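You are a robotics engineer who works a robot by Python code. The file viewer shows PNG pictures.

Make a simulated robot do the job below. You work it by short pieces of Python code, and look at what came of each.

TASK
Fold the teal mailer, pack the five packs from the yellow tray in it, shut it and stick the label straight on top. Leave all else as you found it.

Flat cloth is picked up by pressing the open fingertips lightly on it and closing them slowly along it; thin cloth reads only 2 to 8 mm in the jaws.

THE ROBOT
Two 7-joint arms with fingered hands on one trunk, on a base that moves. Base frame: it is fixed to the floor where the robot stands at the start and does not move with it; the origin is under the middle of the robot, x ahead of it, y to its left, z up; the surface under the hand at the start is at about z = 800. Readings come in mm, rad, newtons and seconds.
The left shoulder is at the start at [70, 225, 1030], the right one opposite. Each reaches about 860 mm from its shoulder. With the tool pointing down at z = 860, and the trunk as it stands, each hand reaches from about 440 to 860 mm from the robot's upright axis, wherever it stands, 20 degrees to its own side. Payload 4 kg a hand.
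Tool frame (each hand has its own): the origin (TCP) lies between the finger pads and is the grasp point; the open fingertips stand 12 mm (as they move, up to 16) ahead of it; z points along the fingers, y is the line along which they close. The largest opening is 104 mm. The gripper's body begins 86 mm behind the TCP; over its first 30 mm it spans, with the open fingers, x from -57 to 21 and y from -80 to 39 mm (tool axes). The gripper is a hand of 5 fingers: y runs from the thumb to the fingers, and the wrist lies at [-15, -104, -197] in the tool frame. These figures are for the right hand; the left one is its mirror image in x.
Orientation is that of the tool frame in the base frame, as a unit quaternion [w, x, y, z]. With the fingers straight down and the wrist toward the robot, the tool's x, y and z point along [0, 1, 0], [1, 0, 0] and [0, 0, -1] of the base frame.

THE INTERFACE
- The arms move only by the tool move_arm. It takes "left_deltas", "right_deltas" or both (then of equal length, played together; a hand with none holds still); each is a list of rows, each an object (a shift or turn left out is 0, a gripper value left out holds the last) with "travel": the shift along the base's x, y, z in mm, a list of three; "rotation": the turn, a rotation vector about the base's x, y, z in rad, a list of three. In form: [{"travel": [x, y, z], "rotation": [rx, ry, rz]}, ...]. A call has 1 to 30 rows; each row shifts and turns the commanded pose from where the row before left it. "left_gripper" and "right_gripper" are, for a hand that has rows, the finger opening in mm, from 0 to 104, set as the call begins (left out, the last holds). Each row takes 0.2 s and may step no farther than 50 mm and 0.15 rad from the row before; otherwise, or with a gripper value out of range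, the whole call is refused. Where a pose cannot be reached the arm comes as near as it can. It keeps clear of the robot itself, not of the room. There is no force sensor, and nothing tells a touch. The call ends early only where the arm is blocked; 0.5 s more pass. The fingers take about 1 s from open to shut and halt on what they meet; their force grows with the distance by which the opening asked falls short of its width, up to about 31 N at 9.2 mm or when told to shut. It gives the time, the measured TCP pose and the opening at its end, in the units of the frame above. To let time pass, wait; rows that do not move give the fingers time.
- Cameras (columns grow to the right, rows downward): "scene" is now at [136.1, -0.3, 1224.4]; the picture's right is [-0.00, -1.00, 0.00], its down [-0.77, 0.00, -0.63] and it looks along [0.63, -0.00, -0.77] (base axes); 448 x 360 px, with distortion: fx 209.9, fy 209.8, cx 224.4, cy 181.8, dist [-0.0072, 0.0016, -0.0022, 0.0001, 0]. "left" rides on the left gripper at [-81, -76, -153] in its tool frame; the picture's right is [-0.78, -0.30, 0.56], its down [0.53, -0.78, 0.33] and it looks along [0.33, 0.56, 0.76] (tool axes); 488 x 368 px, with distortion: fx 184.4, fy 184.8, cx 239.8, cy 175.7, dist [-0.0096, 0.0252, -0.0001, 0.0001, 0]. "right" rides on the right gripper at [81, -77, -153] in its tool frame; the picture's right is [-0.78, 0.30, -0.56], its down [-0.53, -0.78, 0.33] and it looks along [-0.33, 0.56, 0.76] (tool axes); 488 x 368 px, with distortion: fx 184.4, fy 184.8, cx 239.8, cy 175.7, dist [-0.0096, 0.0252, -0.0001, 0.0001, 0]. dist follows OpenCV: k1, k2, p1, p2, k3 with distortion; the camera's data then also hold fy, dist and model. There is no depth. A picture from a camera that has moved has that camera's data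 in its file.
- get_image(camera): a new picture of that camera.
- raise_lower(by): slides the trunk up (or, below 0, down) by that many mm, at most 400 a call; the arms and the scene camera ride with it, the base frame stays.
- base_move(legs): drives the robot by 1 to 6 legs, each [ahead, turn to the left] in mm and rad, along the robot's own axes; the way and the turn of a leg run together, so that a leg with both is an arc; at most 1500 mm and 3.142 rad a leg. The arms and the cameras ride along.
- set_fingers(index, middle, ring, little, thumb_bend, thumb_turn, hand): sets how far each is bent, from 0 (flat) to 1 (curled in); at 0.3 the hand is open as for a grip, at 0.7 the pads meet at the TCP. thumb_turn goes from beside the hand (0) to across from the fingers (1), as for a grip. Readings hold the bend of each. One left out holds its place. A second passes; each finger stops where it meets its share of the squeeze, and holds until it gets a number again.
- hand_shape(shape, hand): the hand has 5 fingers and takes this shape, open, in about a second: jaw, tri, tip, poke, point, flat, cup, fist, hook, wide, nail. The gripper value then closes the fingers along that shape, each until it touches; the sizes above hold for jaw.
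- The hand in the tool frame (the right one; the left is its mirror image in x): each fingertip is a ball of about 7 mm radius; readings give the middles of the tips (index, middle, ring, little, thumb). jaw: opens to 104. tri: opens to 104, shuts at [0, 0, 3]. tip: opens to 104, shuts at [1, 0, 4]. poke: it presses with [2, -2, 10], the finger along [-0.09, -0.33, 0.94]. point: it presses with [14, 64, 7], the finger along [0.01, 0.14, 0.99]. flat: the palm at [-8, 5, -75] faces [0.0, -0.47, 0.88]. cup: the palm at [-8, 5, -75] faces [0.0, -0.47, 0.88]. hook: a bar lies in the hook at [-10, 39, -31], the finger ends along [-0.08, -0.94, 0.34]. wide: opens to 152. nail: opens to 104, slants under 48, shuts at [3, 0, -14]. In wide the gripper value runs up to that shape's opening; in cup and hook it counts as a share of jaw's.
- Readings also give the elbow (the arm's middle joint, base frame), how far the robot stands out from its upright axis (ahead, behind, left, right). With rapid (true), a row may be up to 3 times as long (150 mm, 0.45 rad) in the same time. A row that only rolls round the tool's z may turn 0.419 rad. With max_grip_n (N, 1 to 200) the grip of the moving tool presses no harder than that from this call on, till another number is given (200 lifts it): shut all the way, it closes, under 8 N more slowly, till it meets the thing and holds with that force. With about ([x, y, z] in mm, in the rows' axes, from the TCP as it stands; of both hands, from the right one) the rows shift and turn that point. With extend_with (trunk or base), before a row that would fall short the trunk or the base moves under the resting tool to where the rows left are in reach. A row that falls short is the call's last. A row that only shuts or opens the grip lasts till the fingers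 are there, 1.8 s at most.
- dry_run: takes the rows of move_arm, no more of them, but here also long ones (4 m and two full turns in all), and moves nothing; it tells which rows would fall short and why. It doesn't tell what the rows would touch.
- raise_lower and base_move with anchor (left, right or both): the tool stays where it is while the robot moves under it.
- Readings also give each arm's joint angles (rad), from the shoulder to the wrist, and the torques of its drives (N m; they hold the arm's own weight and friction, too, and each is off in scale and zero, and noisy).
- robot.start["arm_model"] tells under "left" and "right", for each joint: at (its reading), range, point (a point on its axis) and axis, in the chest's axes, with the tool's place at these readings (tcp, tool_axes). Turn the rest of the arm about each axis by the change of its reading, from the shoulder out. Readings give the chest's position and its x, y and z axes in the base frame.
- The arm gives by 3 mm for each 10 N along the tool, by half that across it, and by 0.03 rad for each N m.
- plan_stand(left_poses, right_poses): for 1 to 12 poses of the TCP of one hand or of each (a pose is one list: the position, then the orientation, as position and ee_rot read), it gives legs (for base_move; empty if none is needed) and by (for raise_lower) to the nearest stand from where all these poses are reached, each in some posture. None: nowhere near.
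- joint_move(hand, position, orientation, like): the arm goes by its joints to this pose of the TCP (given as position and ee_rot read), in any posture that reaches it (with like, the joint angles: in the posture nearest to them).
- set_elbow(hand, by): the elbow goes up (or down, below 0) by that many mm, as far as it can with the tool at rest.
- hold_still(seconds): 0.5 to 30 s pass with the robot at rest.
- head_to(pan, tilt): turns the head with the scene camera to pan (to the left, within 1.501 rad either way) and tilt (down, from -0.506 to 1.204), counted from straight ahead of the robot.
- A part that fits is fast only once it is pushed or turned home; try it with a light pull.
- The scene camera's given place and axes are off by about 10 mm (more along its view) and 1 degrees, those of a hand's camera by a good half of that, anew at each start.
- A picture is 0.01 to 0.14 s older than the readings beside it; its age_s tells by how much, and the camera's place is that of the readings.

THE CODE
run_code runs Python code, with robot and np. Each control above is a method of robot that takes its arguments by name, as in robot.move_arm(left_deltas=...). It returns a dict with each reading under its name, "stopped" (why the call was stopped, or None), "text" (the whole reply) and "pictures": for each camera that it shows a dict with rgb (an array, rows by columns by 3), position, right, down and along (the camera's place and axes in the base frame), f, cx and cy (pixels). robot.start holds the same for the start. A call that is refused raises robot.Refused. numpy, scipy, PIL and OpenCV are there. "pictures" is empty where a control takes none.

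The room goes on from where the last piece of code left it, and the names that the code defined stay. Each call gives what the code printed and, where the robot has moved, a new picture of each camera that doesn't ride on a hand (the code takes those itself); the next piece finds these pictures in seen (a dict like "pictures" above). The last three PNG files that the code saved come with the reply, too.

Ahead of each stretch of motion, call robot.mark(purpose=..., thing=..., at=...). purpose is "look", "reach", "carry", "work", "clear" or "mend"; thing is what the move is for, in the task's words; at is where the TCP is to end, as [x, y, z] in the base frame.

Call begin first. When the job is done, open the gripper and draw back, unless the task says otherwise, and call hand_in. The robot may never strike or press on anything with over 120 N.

Request:
begin()

```text
The code runs in /workdir/runs/start0.
time: 0.0
left_position: [542.5, 153.4, 940.9]
left_ee_rot: [0.0, 0.708, 0.707, 0.0]
left_gripper_width: 103.3
left_shape: jaw
left_bend: [0.3, 0.3, 0.3, 0.3, 0.3, 0.97]
left_fingertips: [[-5.8, 58.1, 2.7], [11.0, 58.9, 4.4], [28.3, 59.6, 0.7], [43.4, 57.0, -18.9], [-0.3, -59.2, 2.2]]
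left_joint angles: [1.138, 0.49, -0.634, 1.967, 0.747, -2.011, 0.824]
left_joint torques: [20.66, 2.11, 6.33, 2.05, -0.62, 0.57, -0.1]
left_elbow: [347.5, 369.9, 920.7]
right_position: [474.7, -253.7, 973.2]
right_ee_rot: [0.0, 0.707, 0.707, 0.0]
right_gripper_width: 103.7
right_shape: jaw
right_bend: [0.3, 0.3, 0.3, 0.3, 0.3, 0.97]
right_fingertips: [[6.1, 57.7, 3.5], [-10.3, 59.8, 4.1], [-27.3, 59.3, -0.1], [-43.3, 56.8, -18.4], [-0.1, -58.7, 2.2]]
right_joint angles: [1.129, 0.852, -0.469, 2.176, 1.094, -2.009, 0.838]
right_joint torques: [14.08, 2.86, 2.99, -0.64, -0.16, 0.43, -0.01]
right_elbow: [279.5, -467.5, 950.5]
trunk travel left (down, up): [-525.0, 415.0]
robot x, y, heading: [1.6, -1.3, 0.005]
stands out: [619.0, 270.0, 446.0, 548.0]
chest position: [0.3, 0.1, 1029.8]
chest axes: [[1.0, 0.0, -0.0002], [0.0, 1.0, 0.0], [0.0002, 0.0, 1.0]]
head pan, tilt: [-0.003, 0.885]
at 0 s; pictures: scene
```

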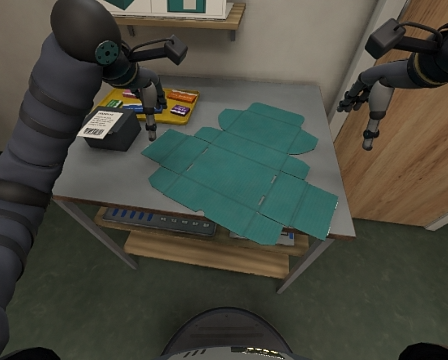

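```python
import numpy as np, cv2, json
from PIL import Image
print(robot.start.keys())
print(robot.start['arm_model'])
def snap(cam, name=None, scale=3):
    r = robot.get_image(camera=cam)
    p = r['pictures'][cam]
    if name:
        im = Image.fromarray(p['rgb']).resize((p['rgb'].shape[1]*scale,p['rgb'].shape[0]*scale), Image.BICUBIC)
        im.save(name+'.png')
    return p
S0=snap('scene','s0'); L0=snap('left','l0'); R0=snap('right','r0')
for p in (S0,L0,R0): print({k:v for k,v in p.items() if k!='rgb'})
```

```text
dict_keys(['stopped', 'text', 'time', 'left_position', 'left_ee_rot', 'left_gripper_width', 'left_shape', 'left_bend', 'left_fingertips', 'left_joint angles', 'left_joint torques', 'left_elbow', 'right_position', 'right_ee_rot', 'right_gripper_width', 'right_shape', 'right_bend', 'right_fingertips', 'right_joint angles', 'right_joint torques', 'right_elbow', 'trunk travel left (down, up)', 'robot x, y, heading', 'stands out', 'chest position', 'chest axes', 'head pan, tilt', 'pictures', 'arm_model'])
{'left': {'at': [1.13865, 0.49044, -0.6339, 1.96768, 0.74648, -2.0101, 0.82362], 'range': [[-1.15192, 2.96706], [-0.40143, 2.56563], [-2.56563, 2.56563], [0.03491, 2.51327], [-2.86234, 2.86234], [-2.00713, 2.00713], [-3.00197, 3.00197]], 'point': [[69.8, 155.0, 0.1], [69.8, 225.0, 0.1], [149.1, 271.7, -36.5], [346.0, 370.0, -109.5], [388.7, 308.8, -41.2], [438.2, 168.9, 108.5], [471.3, 168.9, 64.5]], 'axis': [[0.0, -1.0, 0.0], [0.4187, 0.0, 0.9081], [-0.8011, -0.471, 0.3694], [0.0966, -0.7108, -0.6968], [-0.2352, 0.6639, -0.7098], [-0.5858, -0.6796, -0.4415], [-0.6019, 0.0, 0.7986]], 'slides': [False, False, False, False, False, False, False], 'tcp': [542.7, 153.9, -88.8], 'tool_axes': [[0.0, 1.0, -0.0001], [1.0, 0.0, 0.0001], [0.0001, -0.0001, -1.0]]},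 'right': {'at': [1.12853, 0.85155, -0.46932, 2.17625, 1.09362, -2.0094, 0.83828], 'range': [[-1.15192, 2.96706], [-0.40143, 2.56563], [-2.56563, 2.56563], [0.03491, 2.51327], [-2.86234, 2.86234], [-2.00713, 2.00713], [-3.00197, 3.00197]], 'point': [[69.8, -155.0, 0.1], [69.8, -225.0, 0.1], [128.8, -299.4, -27.8], [280.1, -467.3, -79.7], [320.3, -409.5, -7.0], [368.4, -267.6, 141.3], [401.5, -267.6, 97.3]], 'axis': [[0.0, -1.0, 0.0], [-0.4279, 0.0, -0.9038], [0.5954, -0.7524, -0.2819], [-0.4129, -0.5875, 0.6959], [0.2278, 0.6732, 0.7035], [0.5937, -0.6687, 0.4476], [0.6019, -0.0001, -0.7985]], 'slides': [False, False, False, False, False, False, False], 'tcp': [472.8, -252.6, -56.0], 'tool_axes': [[0.0, 1.0, -0.0001], [1.0, 0.0, 0.0002], [0.0002, -0.0001, -1.0]]}}
{'position': array([ 1.3610e+02, -3.0000e-01,  1.2244e+03]), 'right': array([-0.0026, -1.    ,  0.    ]), 'down': array([-0.7741,  0.0021, -0.633 ]), 'along': array([ 0.633 , -0.0016, -0.7741]), 'f': 209.9, 'cx': 224.4, 'cy': 181.8, 'fy': 209.8, 'dist': array([-0.0072,  0.0016, -0.0022,  0.0001,  0.    ]), 'model': 'radial', 'age_s': 0.025}
{'position': array([ 465.8,   73.6, 1093.5]), 'right': array([-0.2962, -0.7759, -0.557 ]), 'down': array([-0.7763,  0.5353, -0.3328]), 'along': array([ 0.5564,  0.3338, -0.7609]), 'f': 184.4, 'cx': 239.8, 'cy': 175.7, 'fy': 184.8, 'dist': array([-0.0096,  0.0252, -0.0001,  0.0001,  0.    ]), 'model': 'radial', 'age_s': 0.029}
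{'position': array([ 397. , -170.7, 1127.3]), 'right': array([ 0.2968, -0.7761,  0.5563]), 'down': array([-0.7764, -0.5353, -0.3326]), 'along': array([ 0.556 , -0.3332, -0.7614]), 'f': 184.4, 'cx': 239.8, 'cy': 175.7, 'fy': 184.8, 'dist': array([-0.0096,  0.0252, -0.0001,  0.0001,  0.    ]), 'model': 'radial', 'age_s': 0.033}
at 0 s; pictures: s0.png, l0.png, r0.png
```

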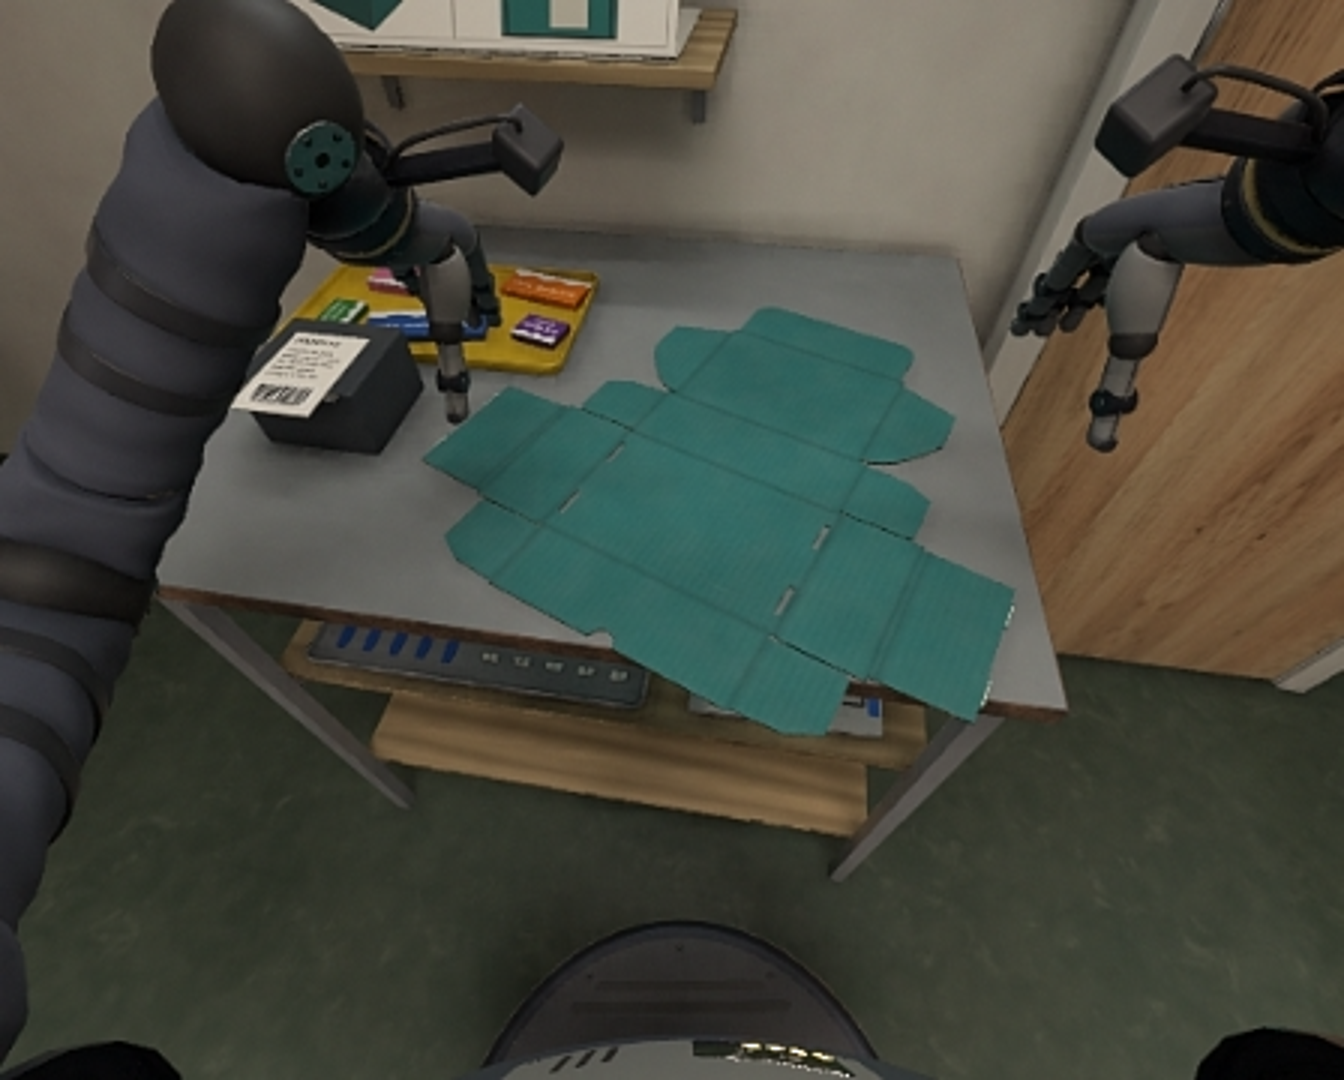

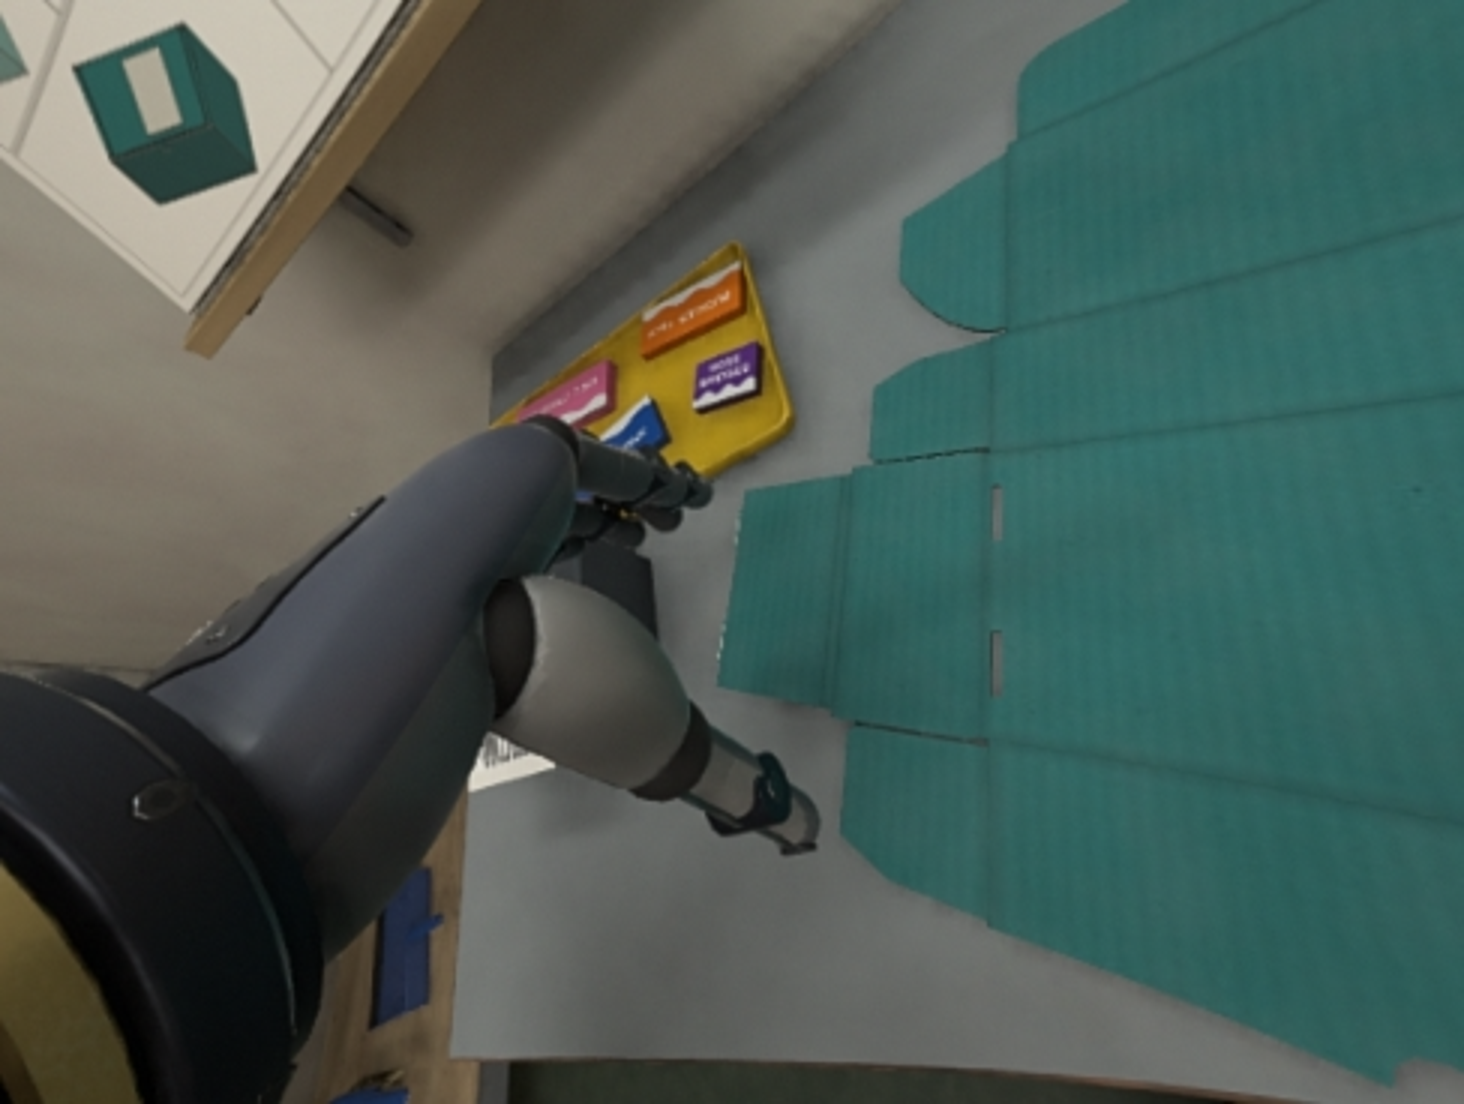

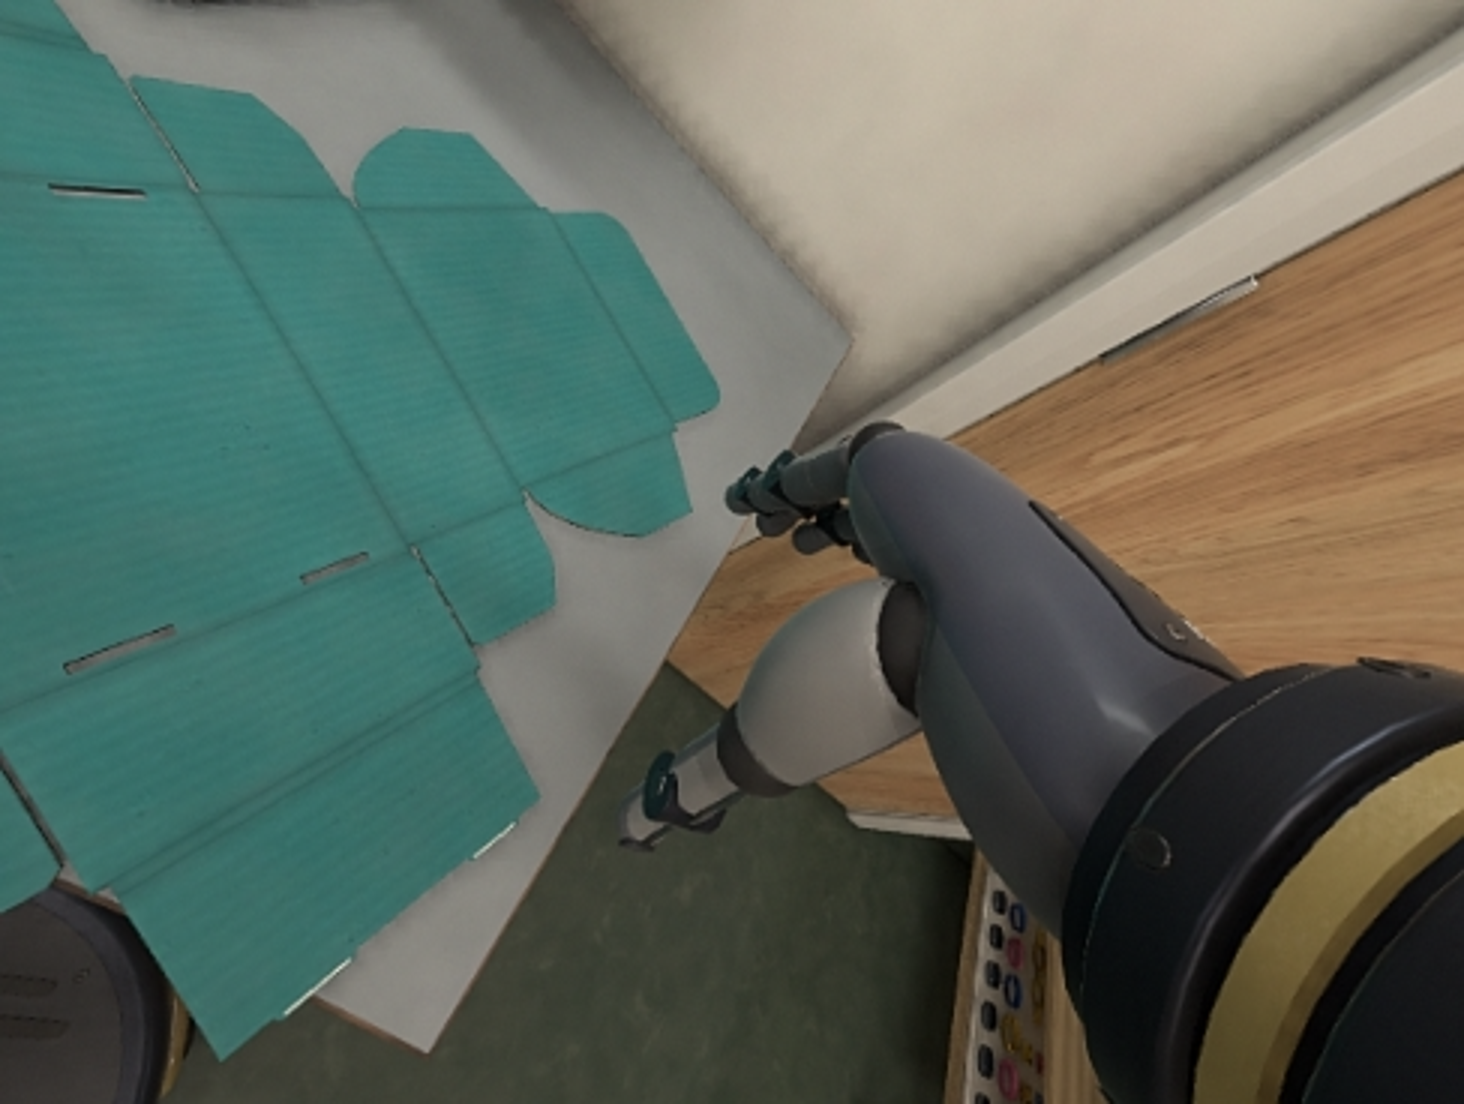

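```python
def proj(p, P):
    P=np.asarray(P,float); d=P-p['position']
    x=d@p['right']; y=d@p['down']; z=d@p['along']
    z=np.where(z<1e-3,np.nan,z)
    x=x/z; y=y/z
    k1,k2,p1,p2,k3=p['dist']; r2=x*x+y*y
    rad=1+k1*r2+k2*r2**2+k3*r2**3
    xd=x*rad+2*p1*x*y+p2*(r2+2*x*x); yd=y*rad+p1*(r2+2*y*y)+2*p2*x*y
    return np.stack([p['f']*xd+p['cx'], p['fy']*yd+p['cy']],-1)
def ray(p,uv):
    K=np.array([[p['f'],0,p['cx']],[0,p['fy'],p['cy']],[0,0,1]])
    n=cv2.undistortPointsIter(np.array([[uv]],float),K,np.array(p['dist']),None,None,(3,50,1e-9))[0,0] if hasattr(cv2,'undistortPointsIter') else cv2.undistortPoints(np.array([[uv]],float),K,np.array(p['dist']))[0,0]
    d=n[0]*p['right']+n[1]*p['down']+p['along']
    return d/np.linalg.norm(d)
def onz(p,uv,z=800):
    d=ray(p,uv); t=(z-p['position'][2])/d[2]; return p['position']+t*d
def up(uv,s=3): return ((uv[0]+0.5)/s-0.5,(uv[1]+0.5)/s-0.5)
def ortho(p,z=800,xr=(250,950),yr=(-350,550),res=0.7,grid=True):
    xs=np.arange(xr[1],xr[0],-res); ys=np.arange(yr[1],yr[0],-res)
    X,Y=np.meshgrid(xs,ys,indexing='ij')
    uv=proj(p,np.stack([X,Y,np.full_like(X,z)],-1)).astype(np.float32)
    uv=np.nan_to_num(uv,nan=-10)
    im=cv2.remap(p['rgb'],uv[...,0],uv[...,1],cv2.INTER_CUBIC)
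    if grid:
        for x in range(int(np.ceil(xr[0]/50))*50,xr[1],50):
            r=int((xr[1]-x)/res); cv2.line(im,(0,r),(12,r),(255,255,0),1); cv2.putText(im,str(x),(14,r+4),0,0.4,(255,255,0),1)
            for y in range(int(np.ceil(yr[0]/50))*50,yr[1],50):
                cv2.circle(im,(int((yr[1]-y)/res),r),1,(255,255,0),-1)
        for y in range(int(np.ceil(yr[0]/50))*50,yr[1],50):
            c=int((yr[1]-y)/res); cv2.putText(im,str(y),(c-12,12),0,0.4,(255,255,0),1)
    return im
for n,p in (('os',S0),('ol',L0),('or',R0)):
    Image.fromarray(ortho(p)).save(n+'.png')
```

```text
at 0 s; pictures: os.png, ol.png, or.png
```

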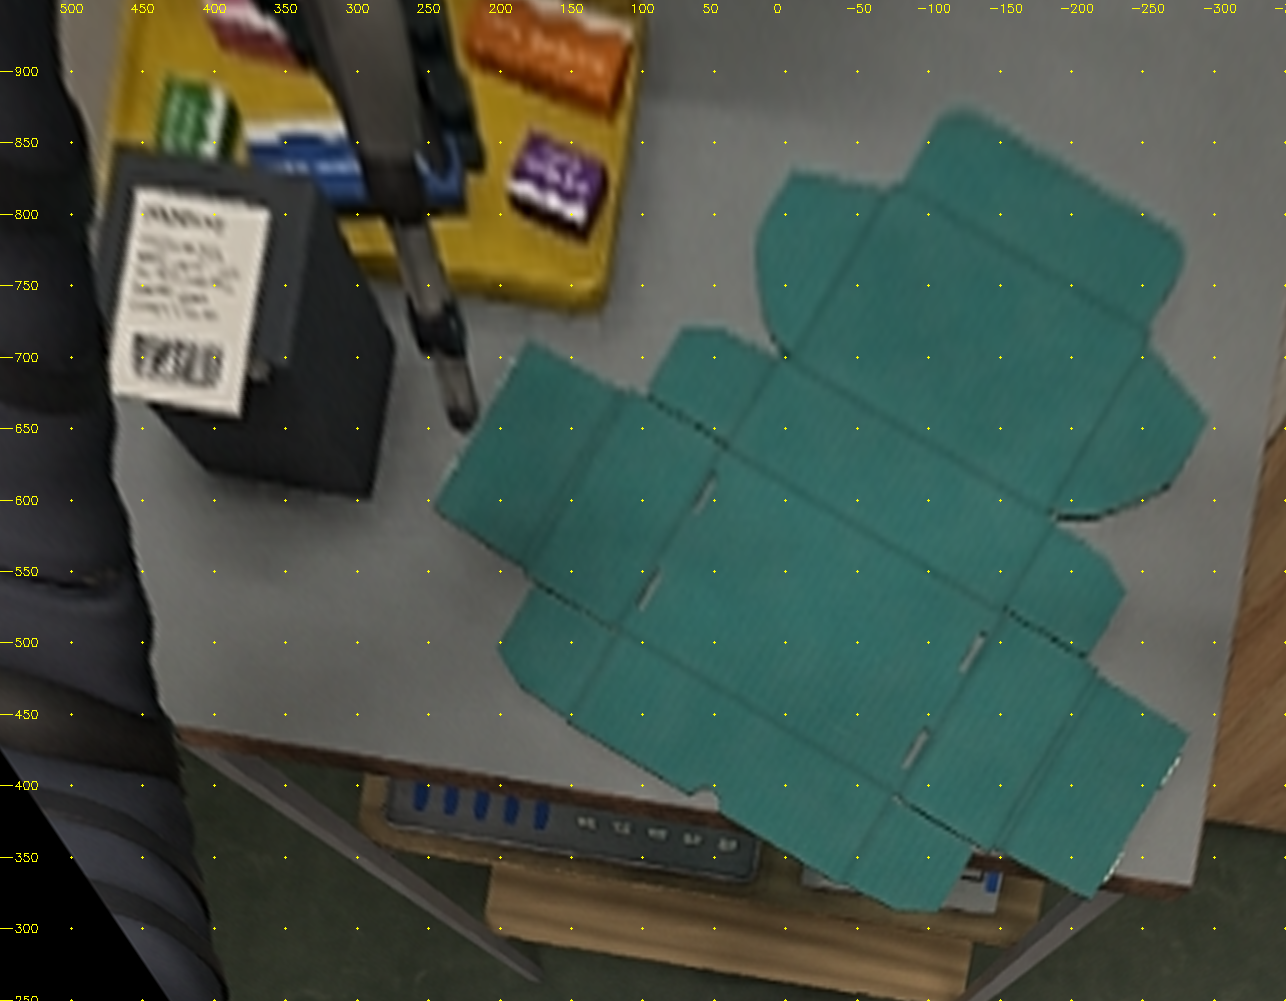

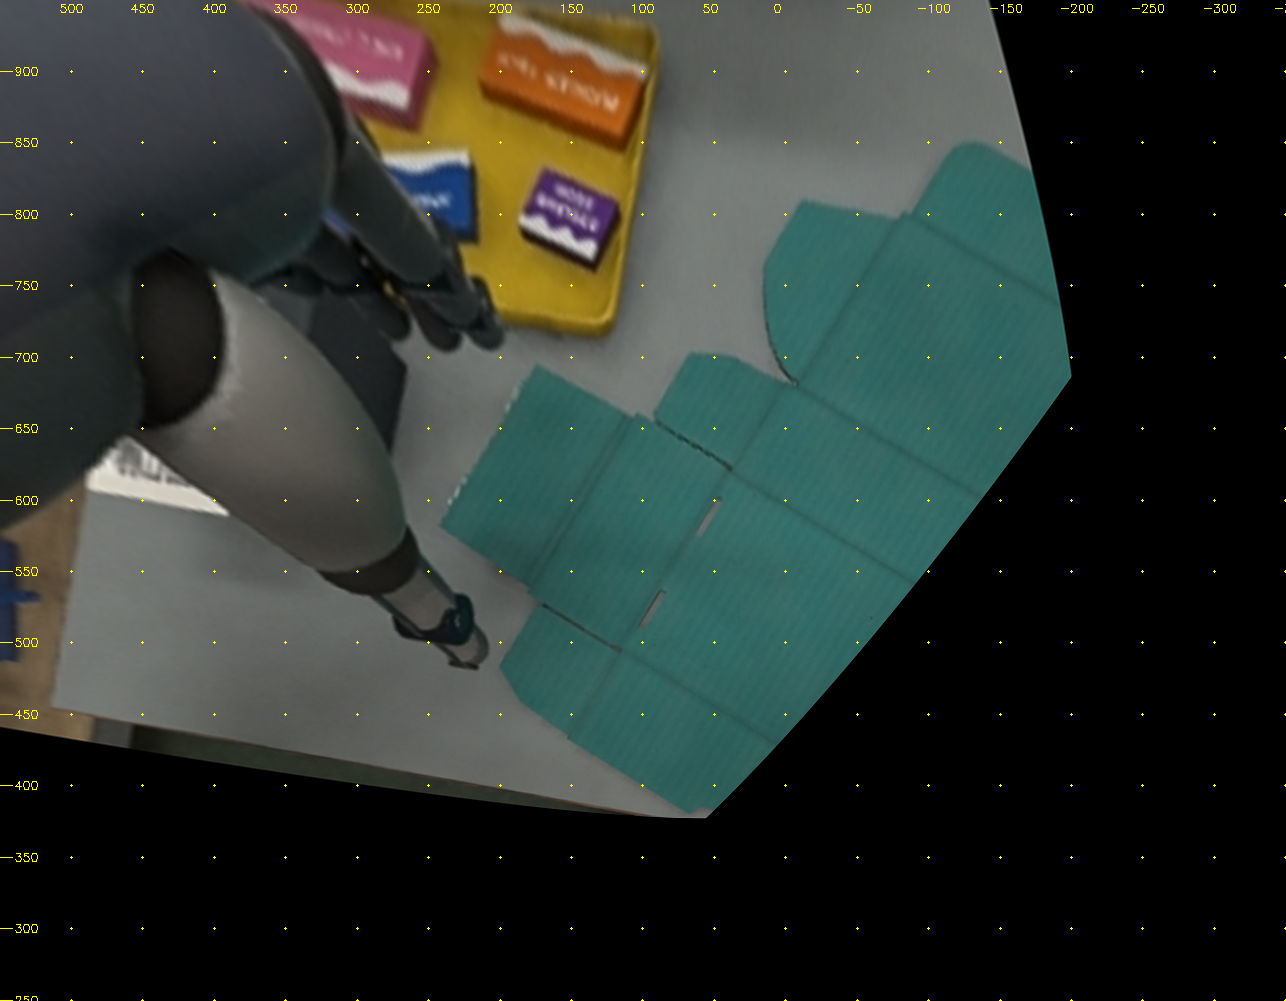

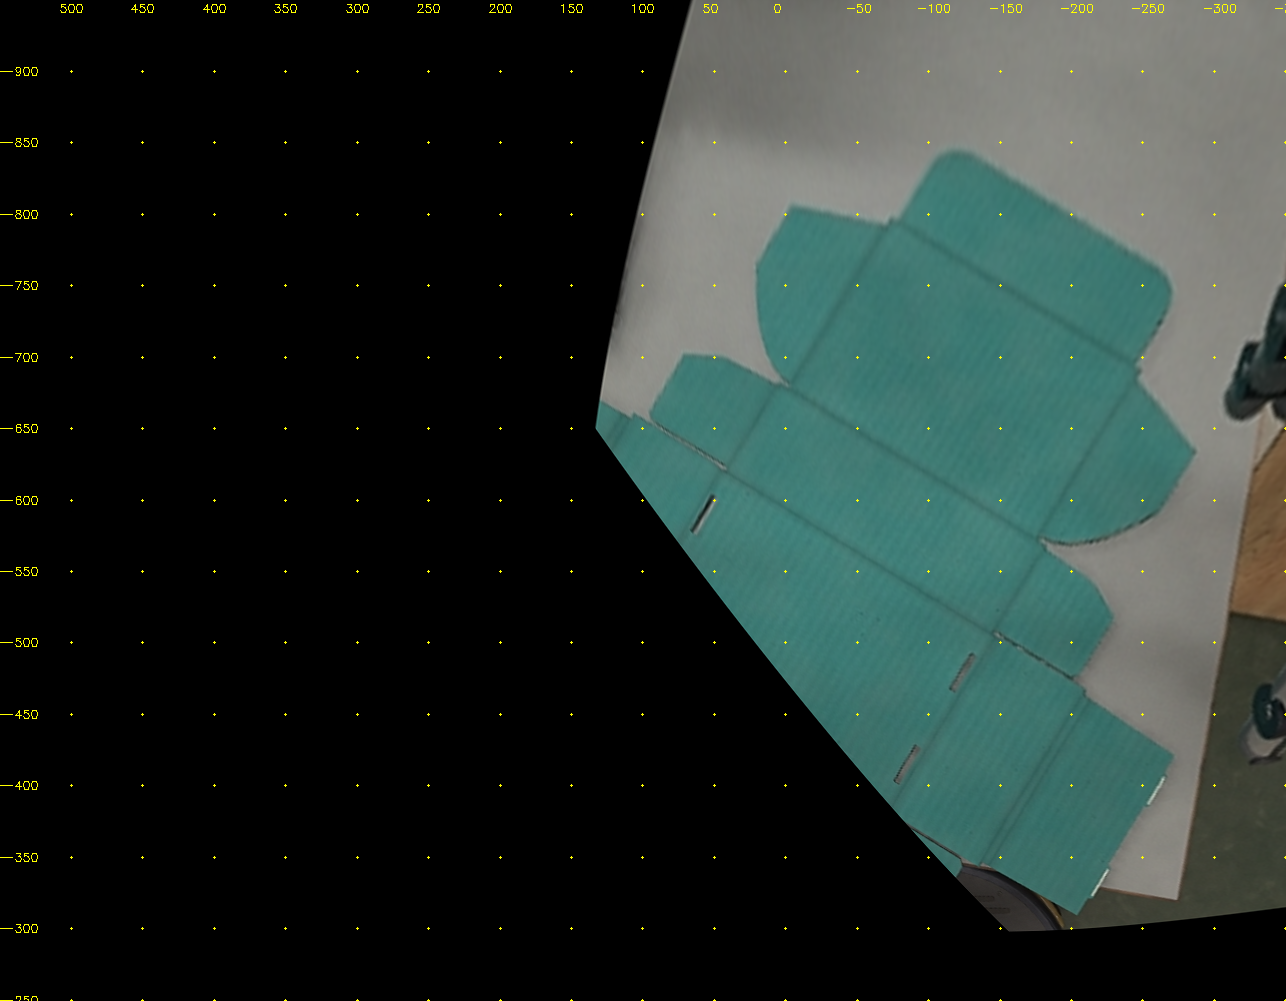

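```python
robot.mark(purpose="look", thing="folding instruction card on the shelf", at=[542,153,941])
r=robot.head_to(pan=0.1,tilt=0.2)
print(r['text'])
S1=snap('scene','s1')
```

```text
time: 1.5
left_position: [542.5, 153.4, 940.9]
left_ee_rot: [0.0, 0.708, 0.707, 0.0]
left_gripper_width: 103.3
left_shape: jaw
left_bend: [0.3, 0.3, 0.3, 0.3, 0.3, 0.97]
left_fingertips: [[-5.8, 58.1, 2.7], [11.0, 58.9, 4.4], [28.3, 59.6, 0.7], [43.4, 57.0, -18.9], [-0.3, -59.2, 2.2]]
left_joint angles: [1.138, 0.49, -0.634, 1.967, 0.747, -2.011, 0.824]
left_joint torques: [20.48, 1.86, 6.1, 2.09, -0.64, 0.55, -0.07]
left_elbow: [347.5, 369.9, 920.7]
right_position: [474.7, -253.7, 973.2]
right_ee_rot: [0.0, 0.707, 0.707, 0.0]
right_gripper_width: 103.7
right_shape: jaw
right_bend: [0.3, 0.3, 0.3, 0.3, 0.3, 0.97]
right_fingertips: [[6.1, 57.7, 3.5], [-10.3, 59.8, 4.1], [-27.3, 59.3, -0.1], [-43.3, 56.8, -18.4], [-0.1, -58.7, 2.2]]
right_joint angles: [1.129, 0.852, -0.469, 2.176, 1.094, -2.009, 0.838]
right_joint torques: [14.16, 2.64, 2.99, -0.65, -0.2, 0.34, 0.0]
right_elbow: [279.5, -467.5, 950.5]
trunk travel left (down, up): [-525.0, 415.0]
robot x, y, heading: [1.6, -1.3, 0.005]
stands out: [619.0, 270.0, 446.0, 548.0]
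chest position: [0.3, 0.1, 1029.8]
chest axes: [[1.0, 0.0, -0.0002], [0.0, 1.0, 0.0001], [0.0002, -0.0001, 1.0]]
head pan, tilt: [0.099, 0.201]
at 1 s; pictures: scene, s1.png
```

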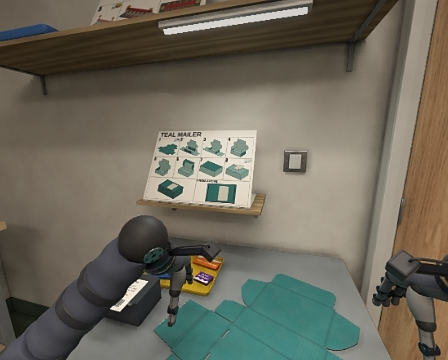

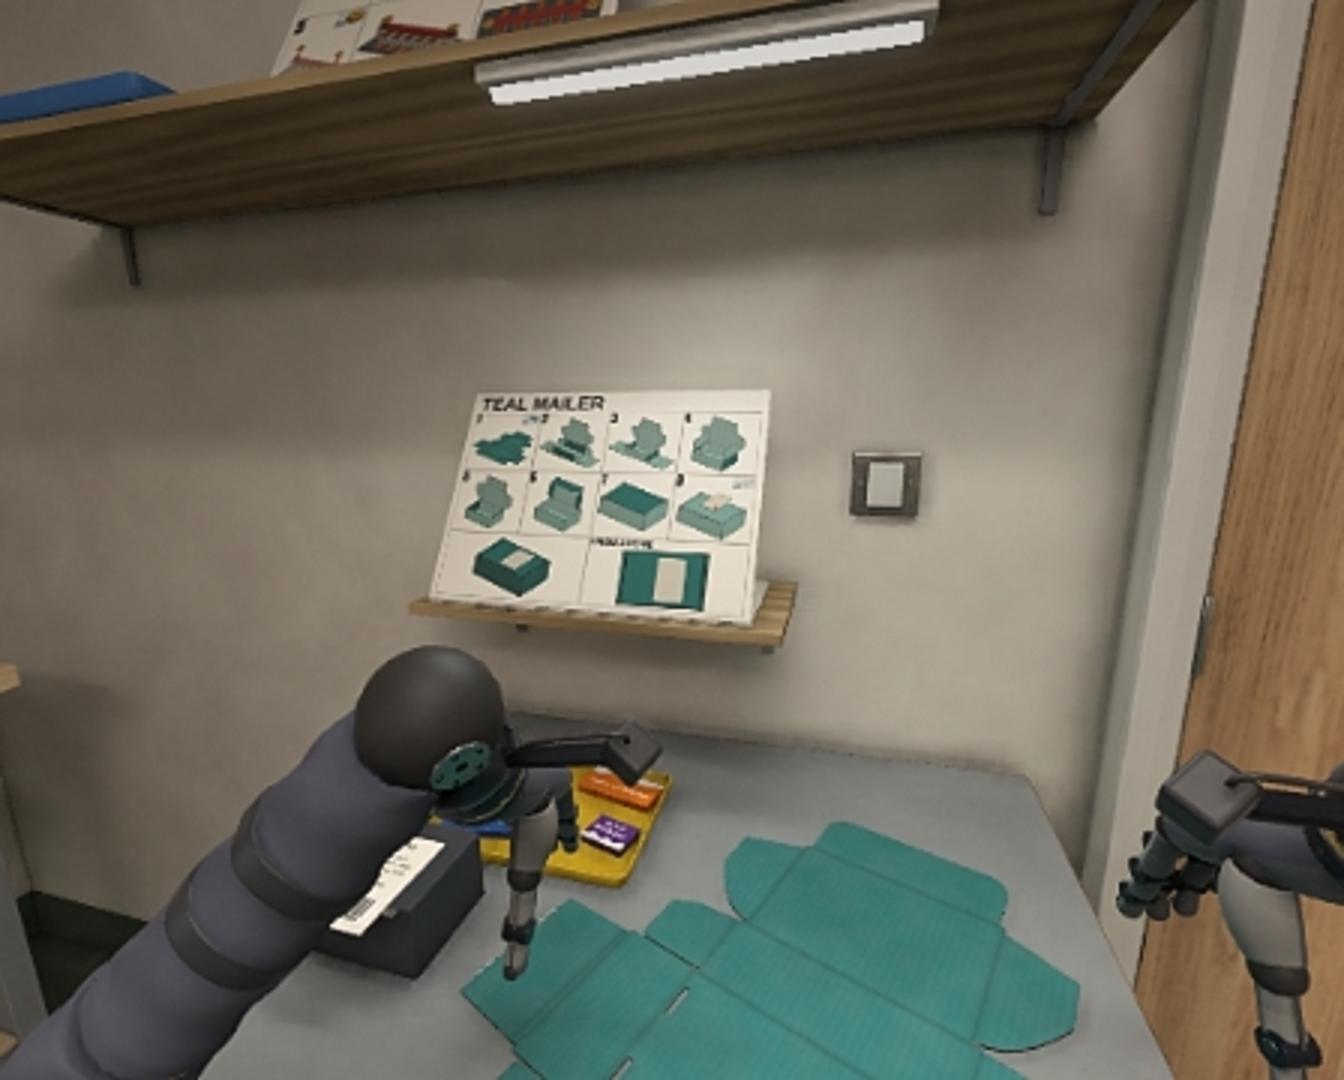

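```python
def avg(cam,n=6):
    ps=[snap(cam) for _ in range(n)]
    p=dict(ps[-1]); p['rgb']=np.mean([q['rgb'].astype(float) for q in ps],0).round().astype(np.uint8); return p
S1=avg('scene',8)
def crop(p,box,scale,name,interp=Image.LANCZOS):
    im=Image.fromarray(p['rgb']).crop(box); im=im.resize((im.width*scale,im.height*scale),interp); im.save(name+'.png')
crop(S1,(138,125,262,212),11,'card')
```

```text
at 1 s; pictures: card.png
```

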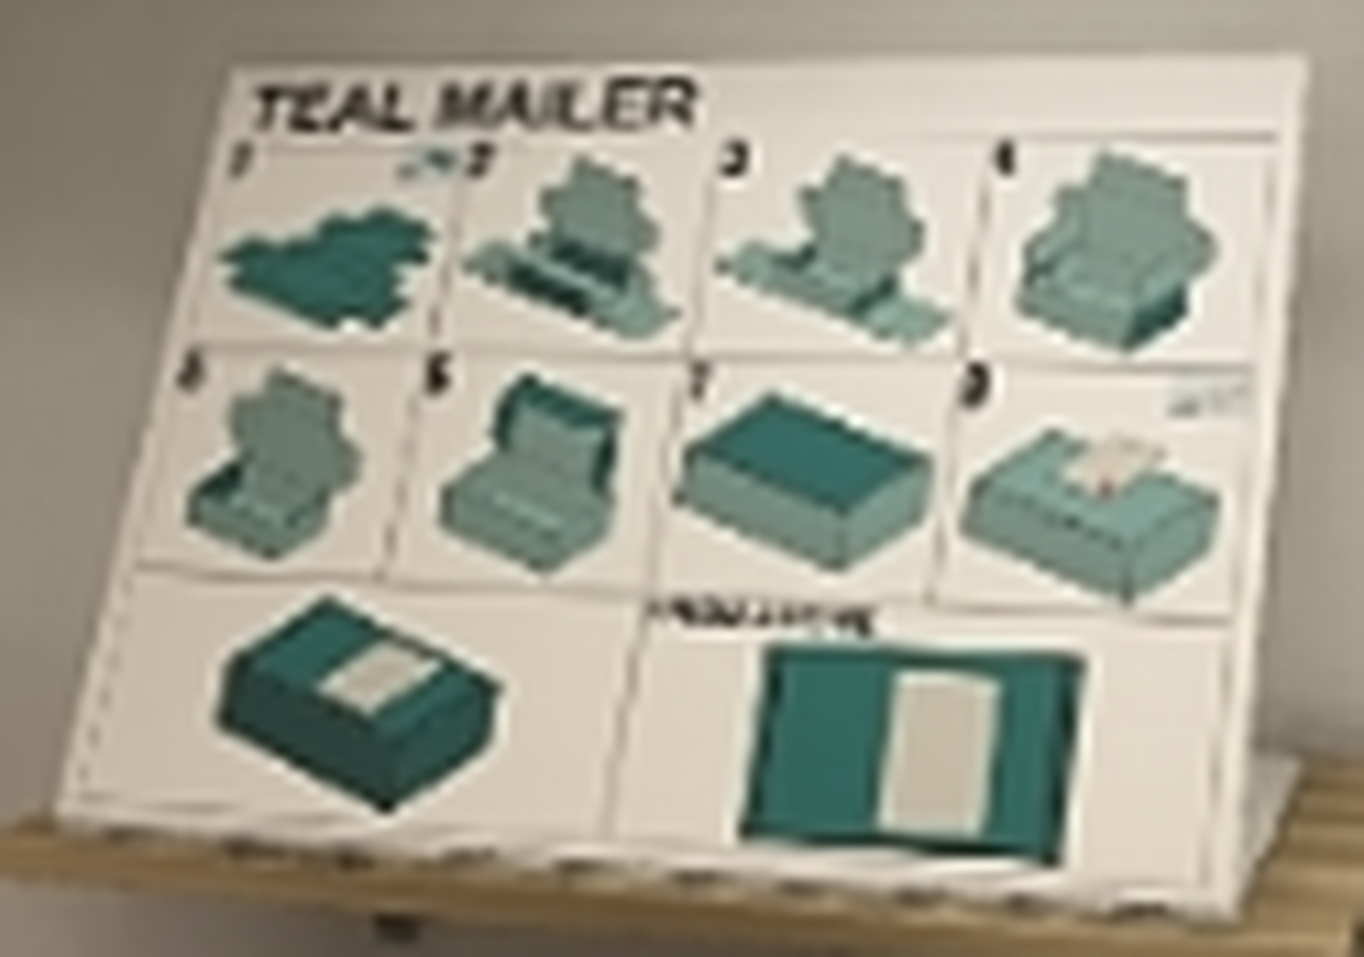

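```python
L0=avg('left',6); R0=avg('right',6)
def Rz(t): return np.array([[np.cos(t),-np.sin(t),0],[np.sin(t),np.cos(t),0],[0,0,1]])
def orthoF(p,O,th,z=0,xr=(-170,370),yr=(-290,290),res=0.42,grid=20,enh=True,lab=True):
    xs=np.arange(xr[1],xr[0],-res); ys=np.arange(yr[1],yr[0],-res)
    X,Y=np.meshgrid(xs,ys,indexing='ij')
    P=np.stack([X,Y,np.full_like(X,z)],-1)@Rz(th).T+np.array(O)
    uv=np.nan_to_num(proj(p,P).astype(np.float32),nan=-10)
    im=cv2.remap(p['rgb'],uv[...,0],uv[...,1],cv2.INTER_CUBIC)
    if enh: im=np.clip((im.astype(float)-30)*1.8,0,255).astype(np.uint8)
    if grid:
        for x in range(int(np.ceil(xr[0]/grid))*grid,int(xr[1]),grid):
            r=int(round((xr[1]-x)/res)); cv2.putText(im,str(x),(2,r+4),0,0.4,(255,255,0),1)
            for y in range(int(np.ceil(yr[0]/grid))*grid,int(yr[1]),grid):
                cv2.circle(im,(int(round((yr[1]-y)/res)),r),1,(255,0,0),-1)
        for y in range(int(np.ceil(yr[0]/grid))*grid,int(yr[1]),grid):
            c=int(round((yr[1]-y)/res)); cv2.putText(im,str(y),(c-12,12),0,0.35,(255,255,0),1)
    return im
O=np.array([502,-14,800.]); th=np.radians(-31.7)
for n,p in (('os',S0),('ol',L0),('or',R0)):
    Image.fromarray(orthoF(p,O,th)).save(n+'.png')
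```

```text
at 1 s; pictures: os.png, ol.png, or.png
```

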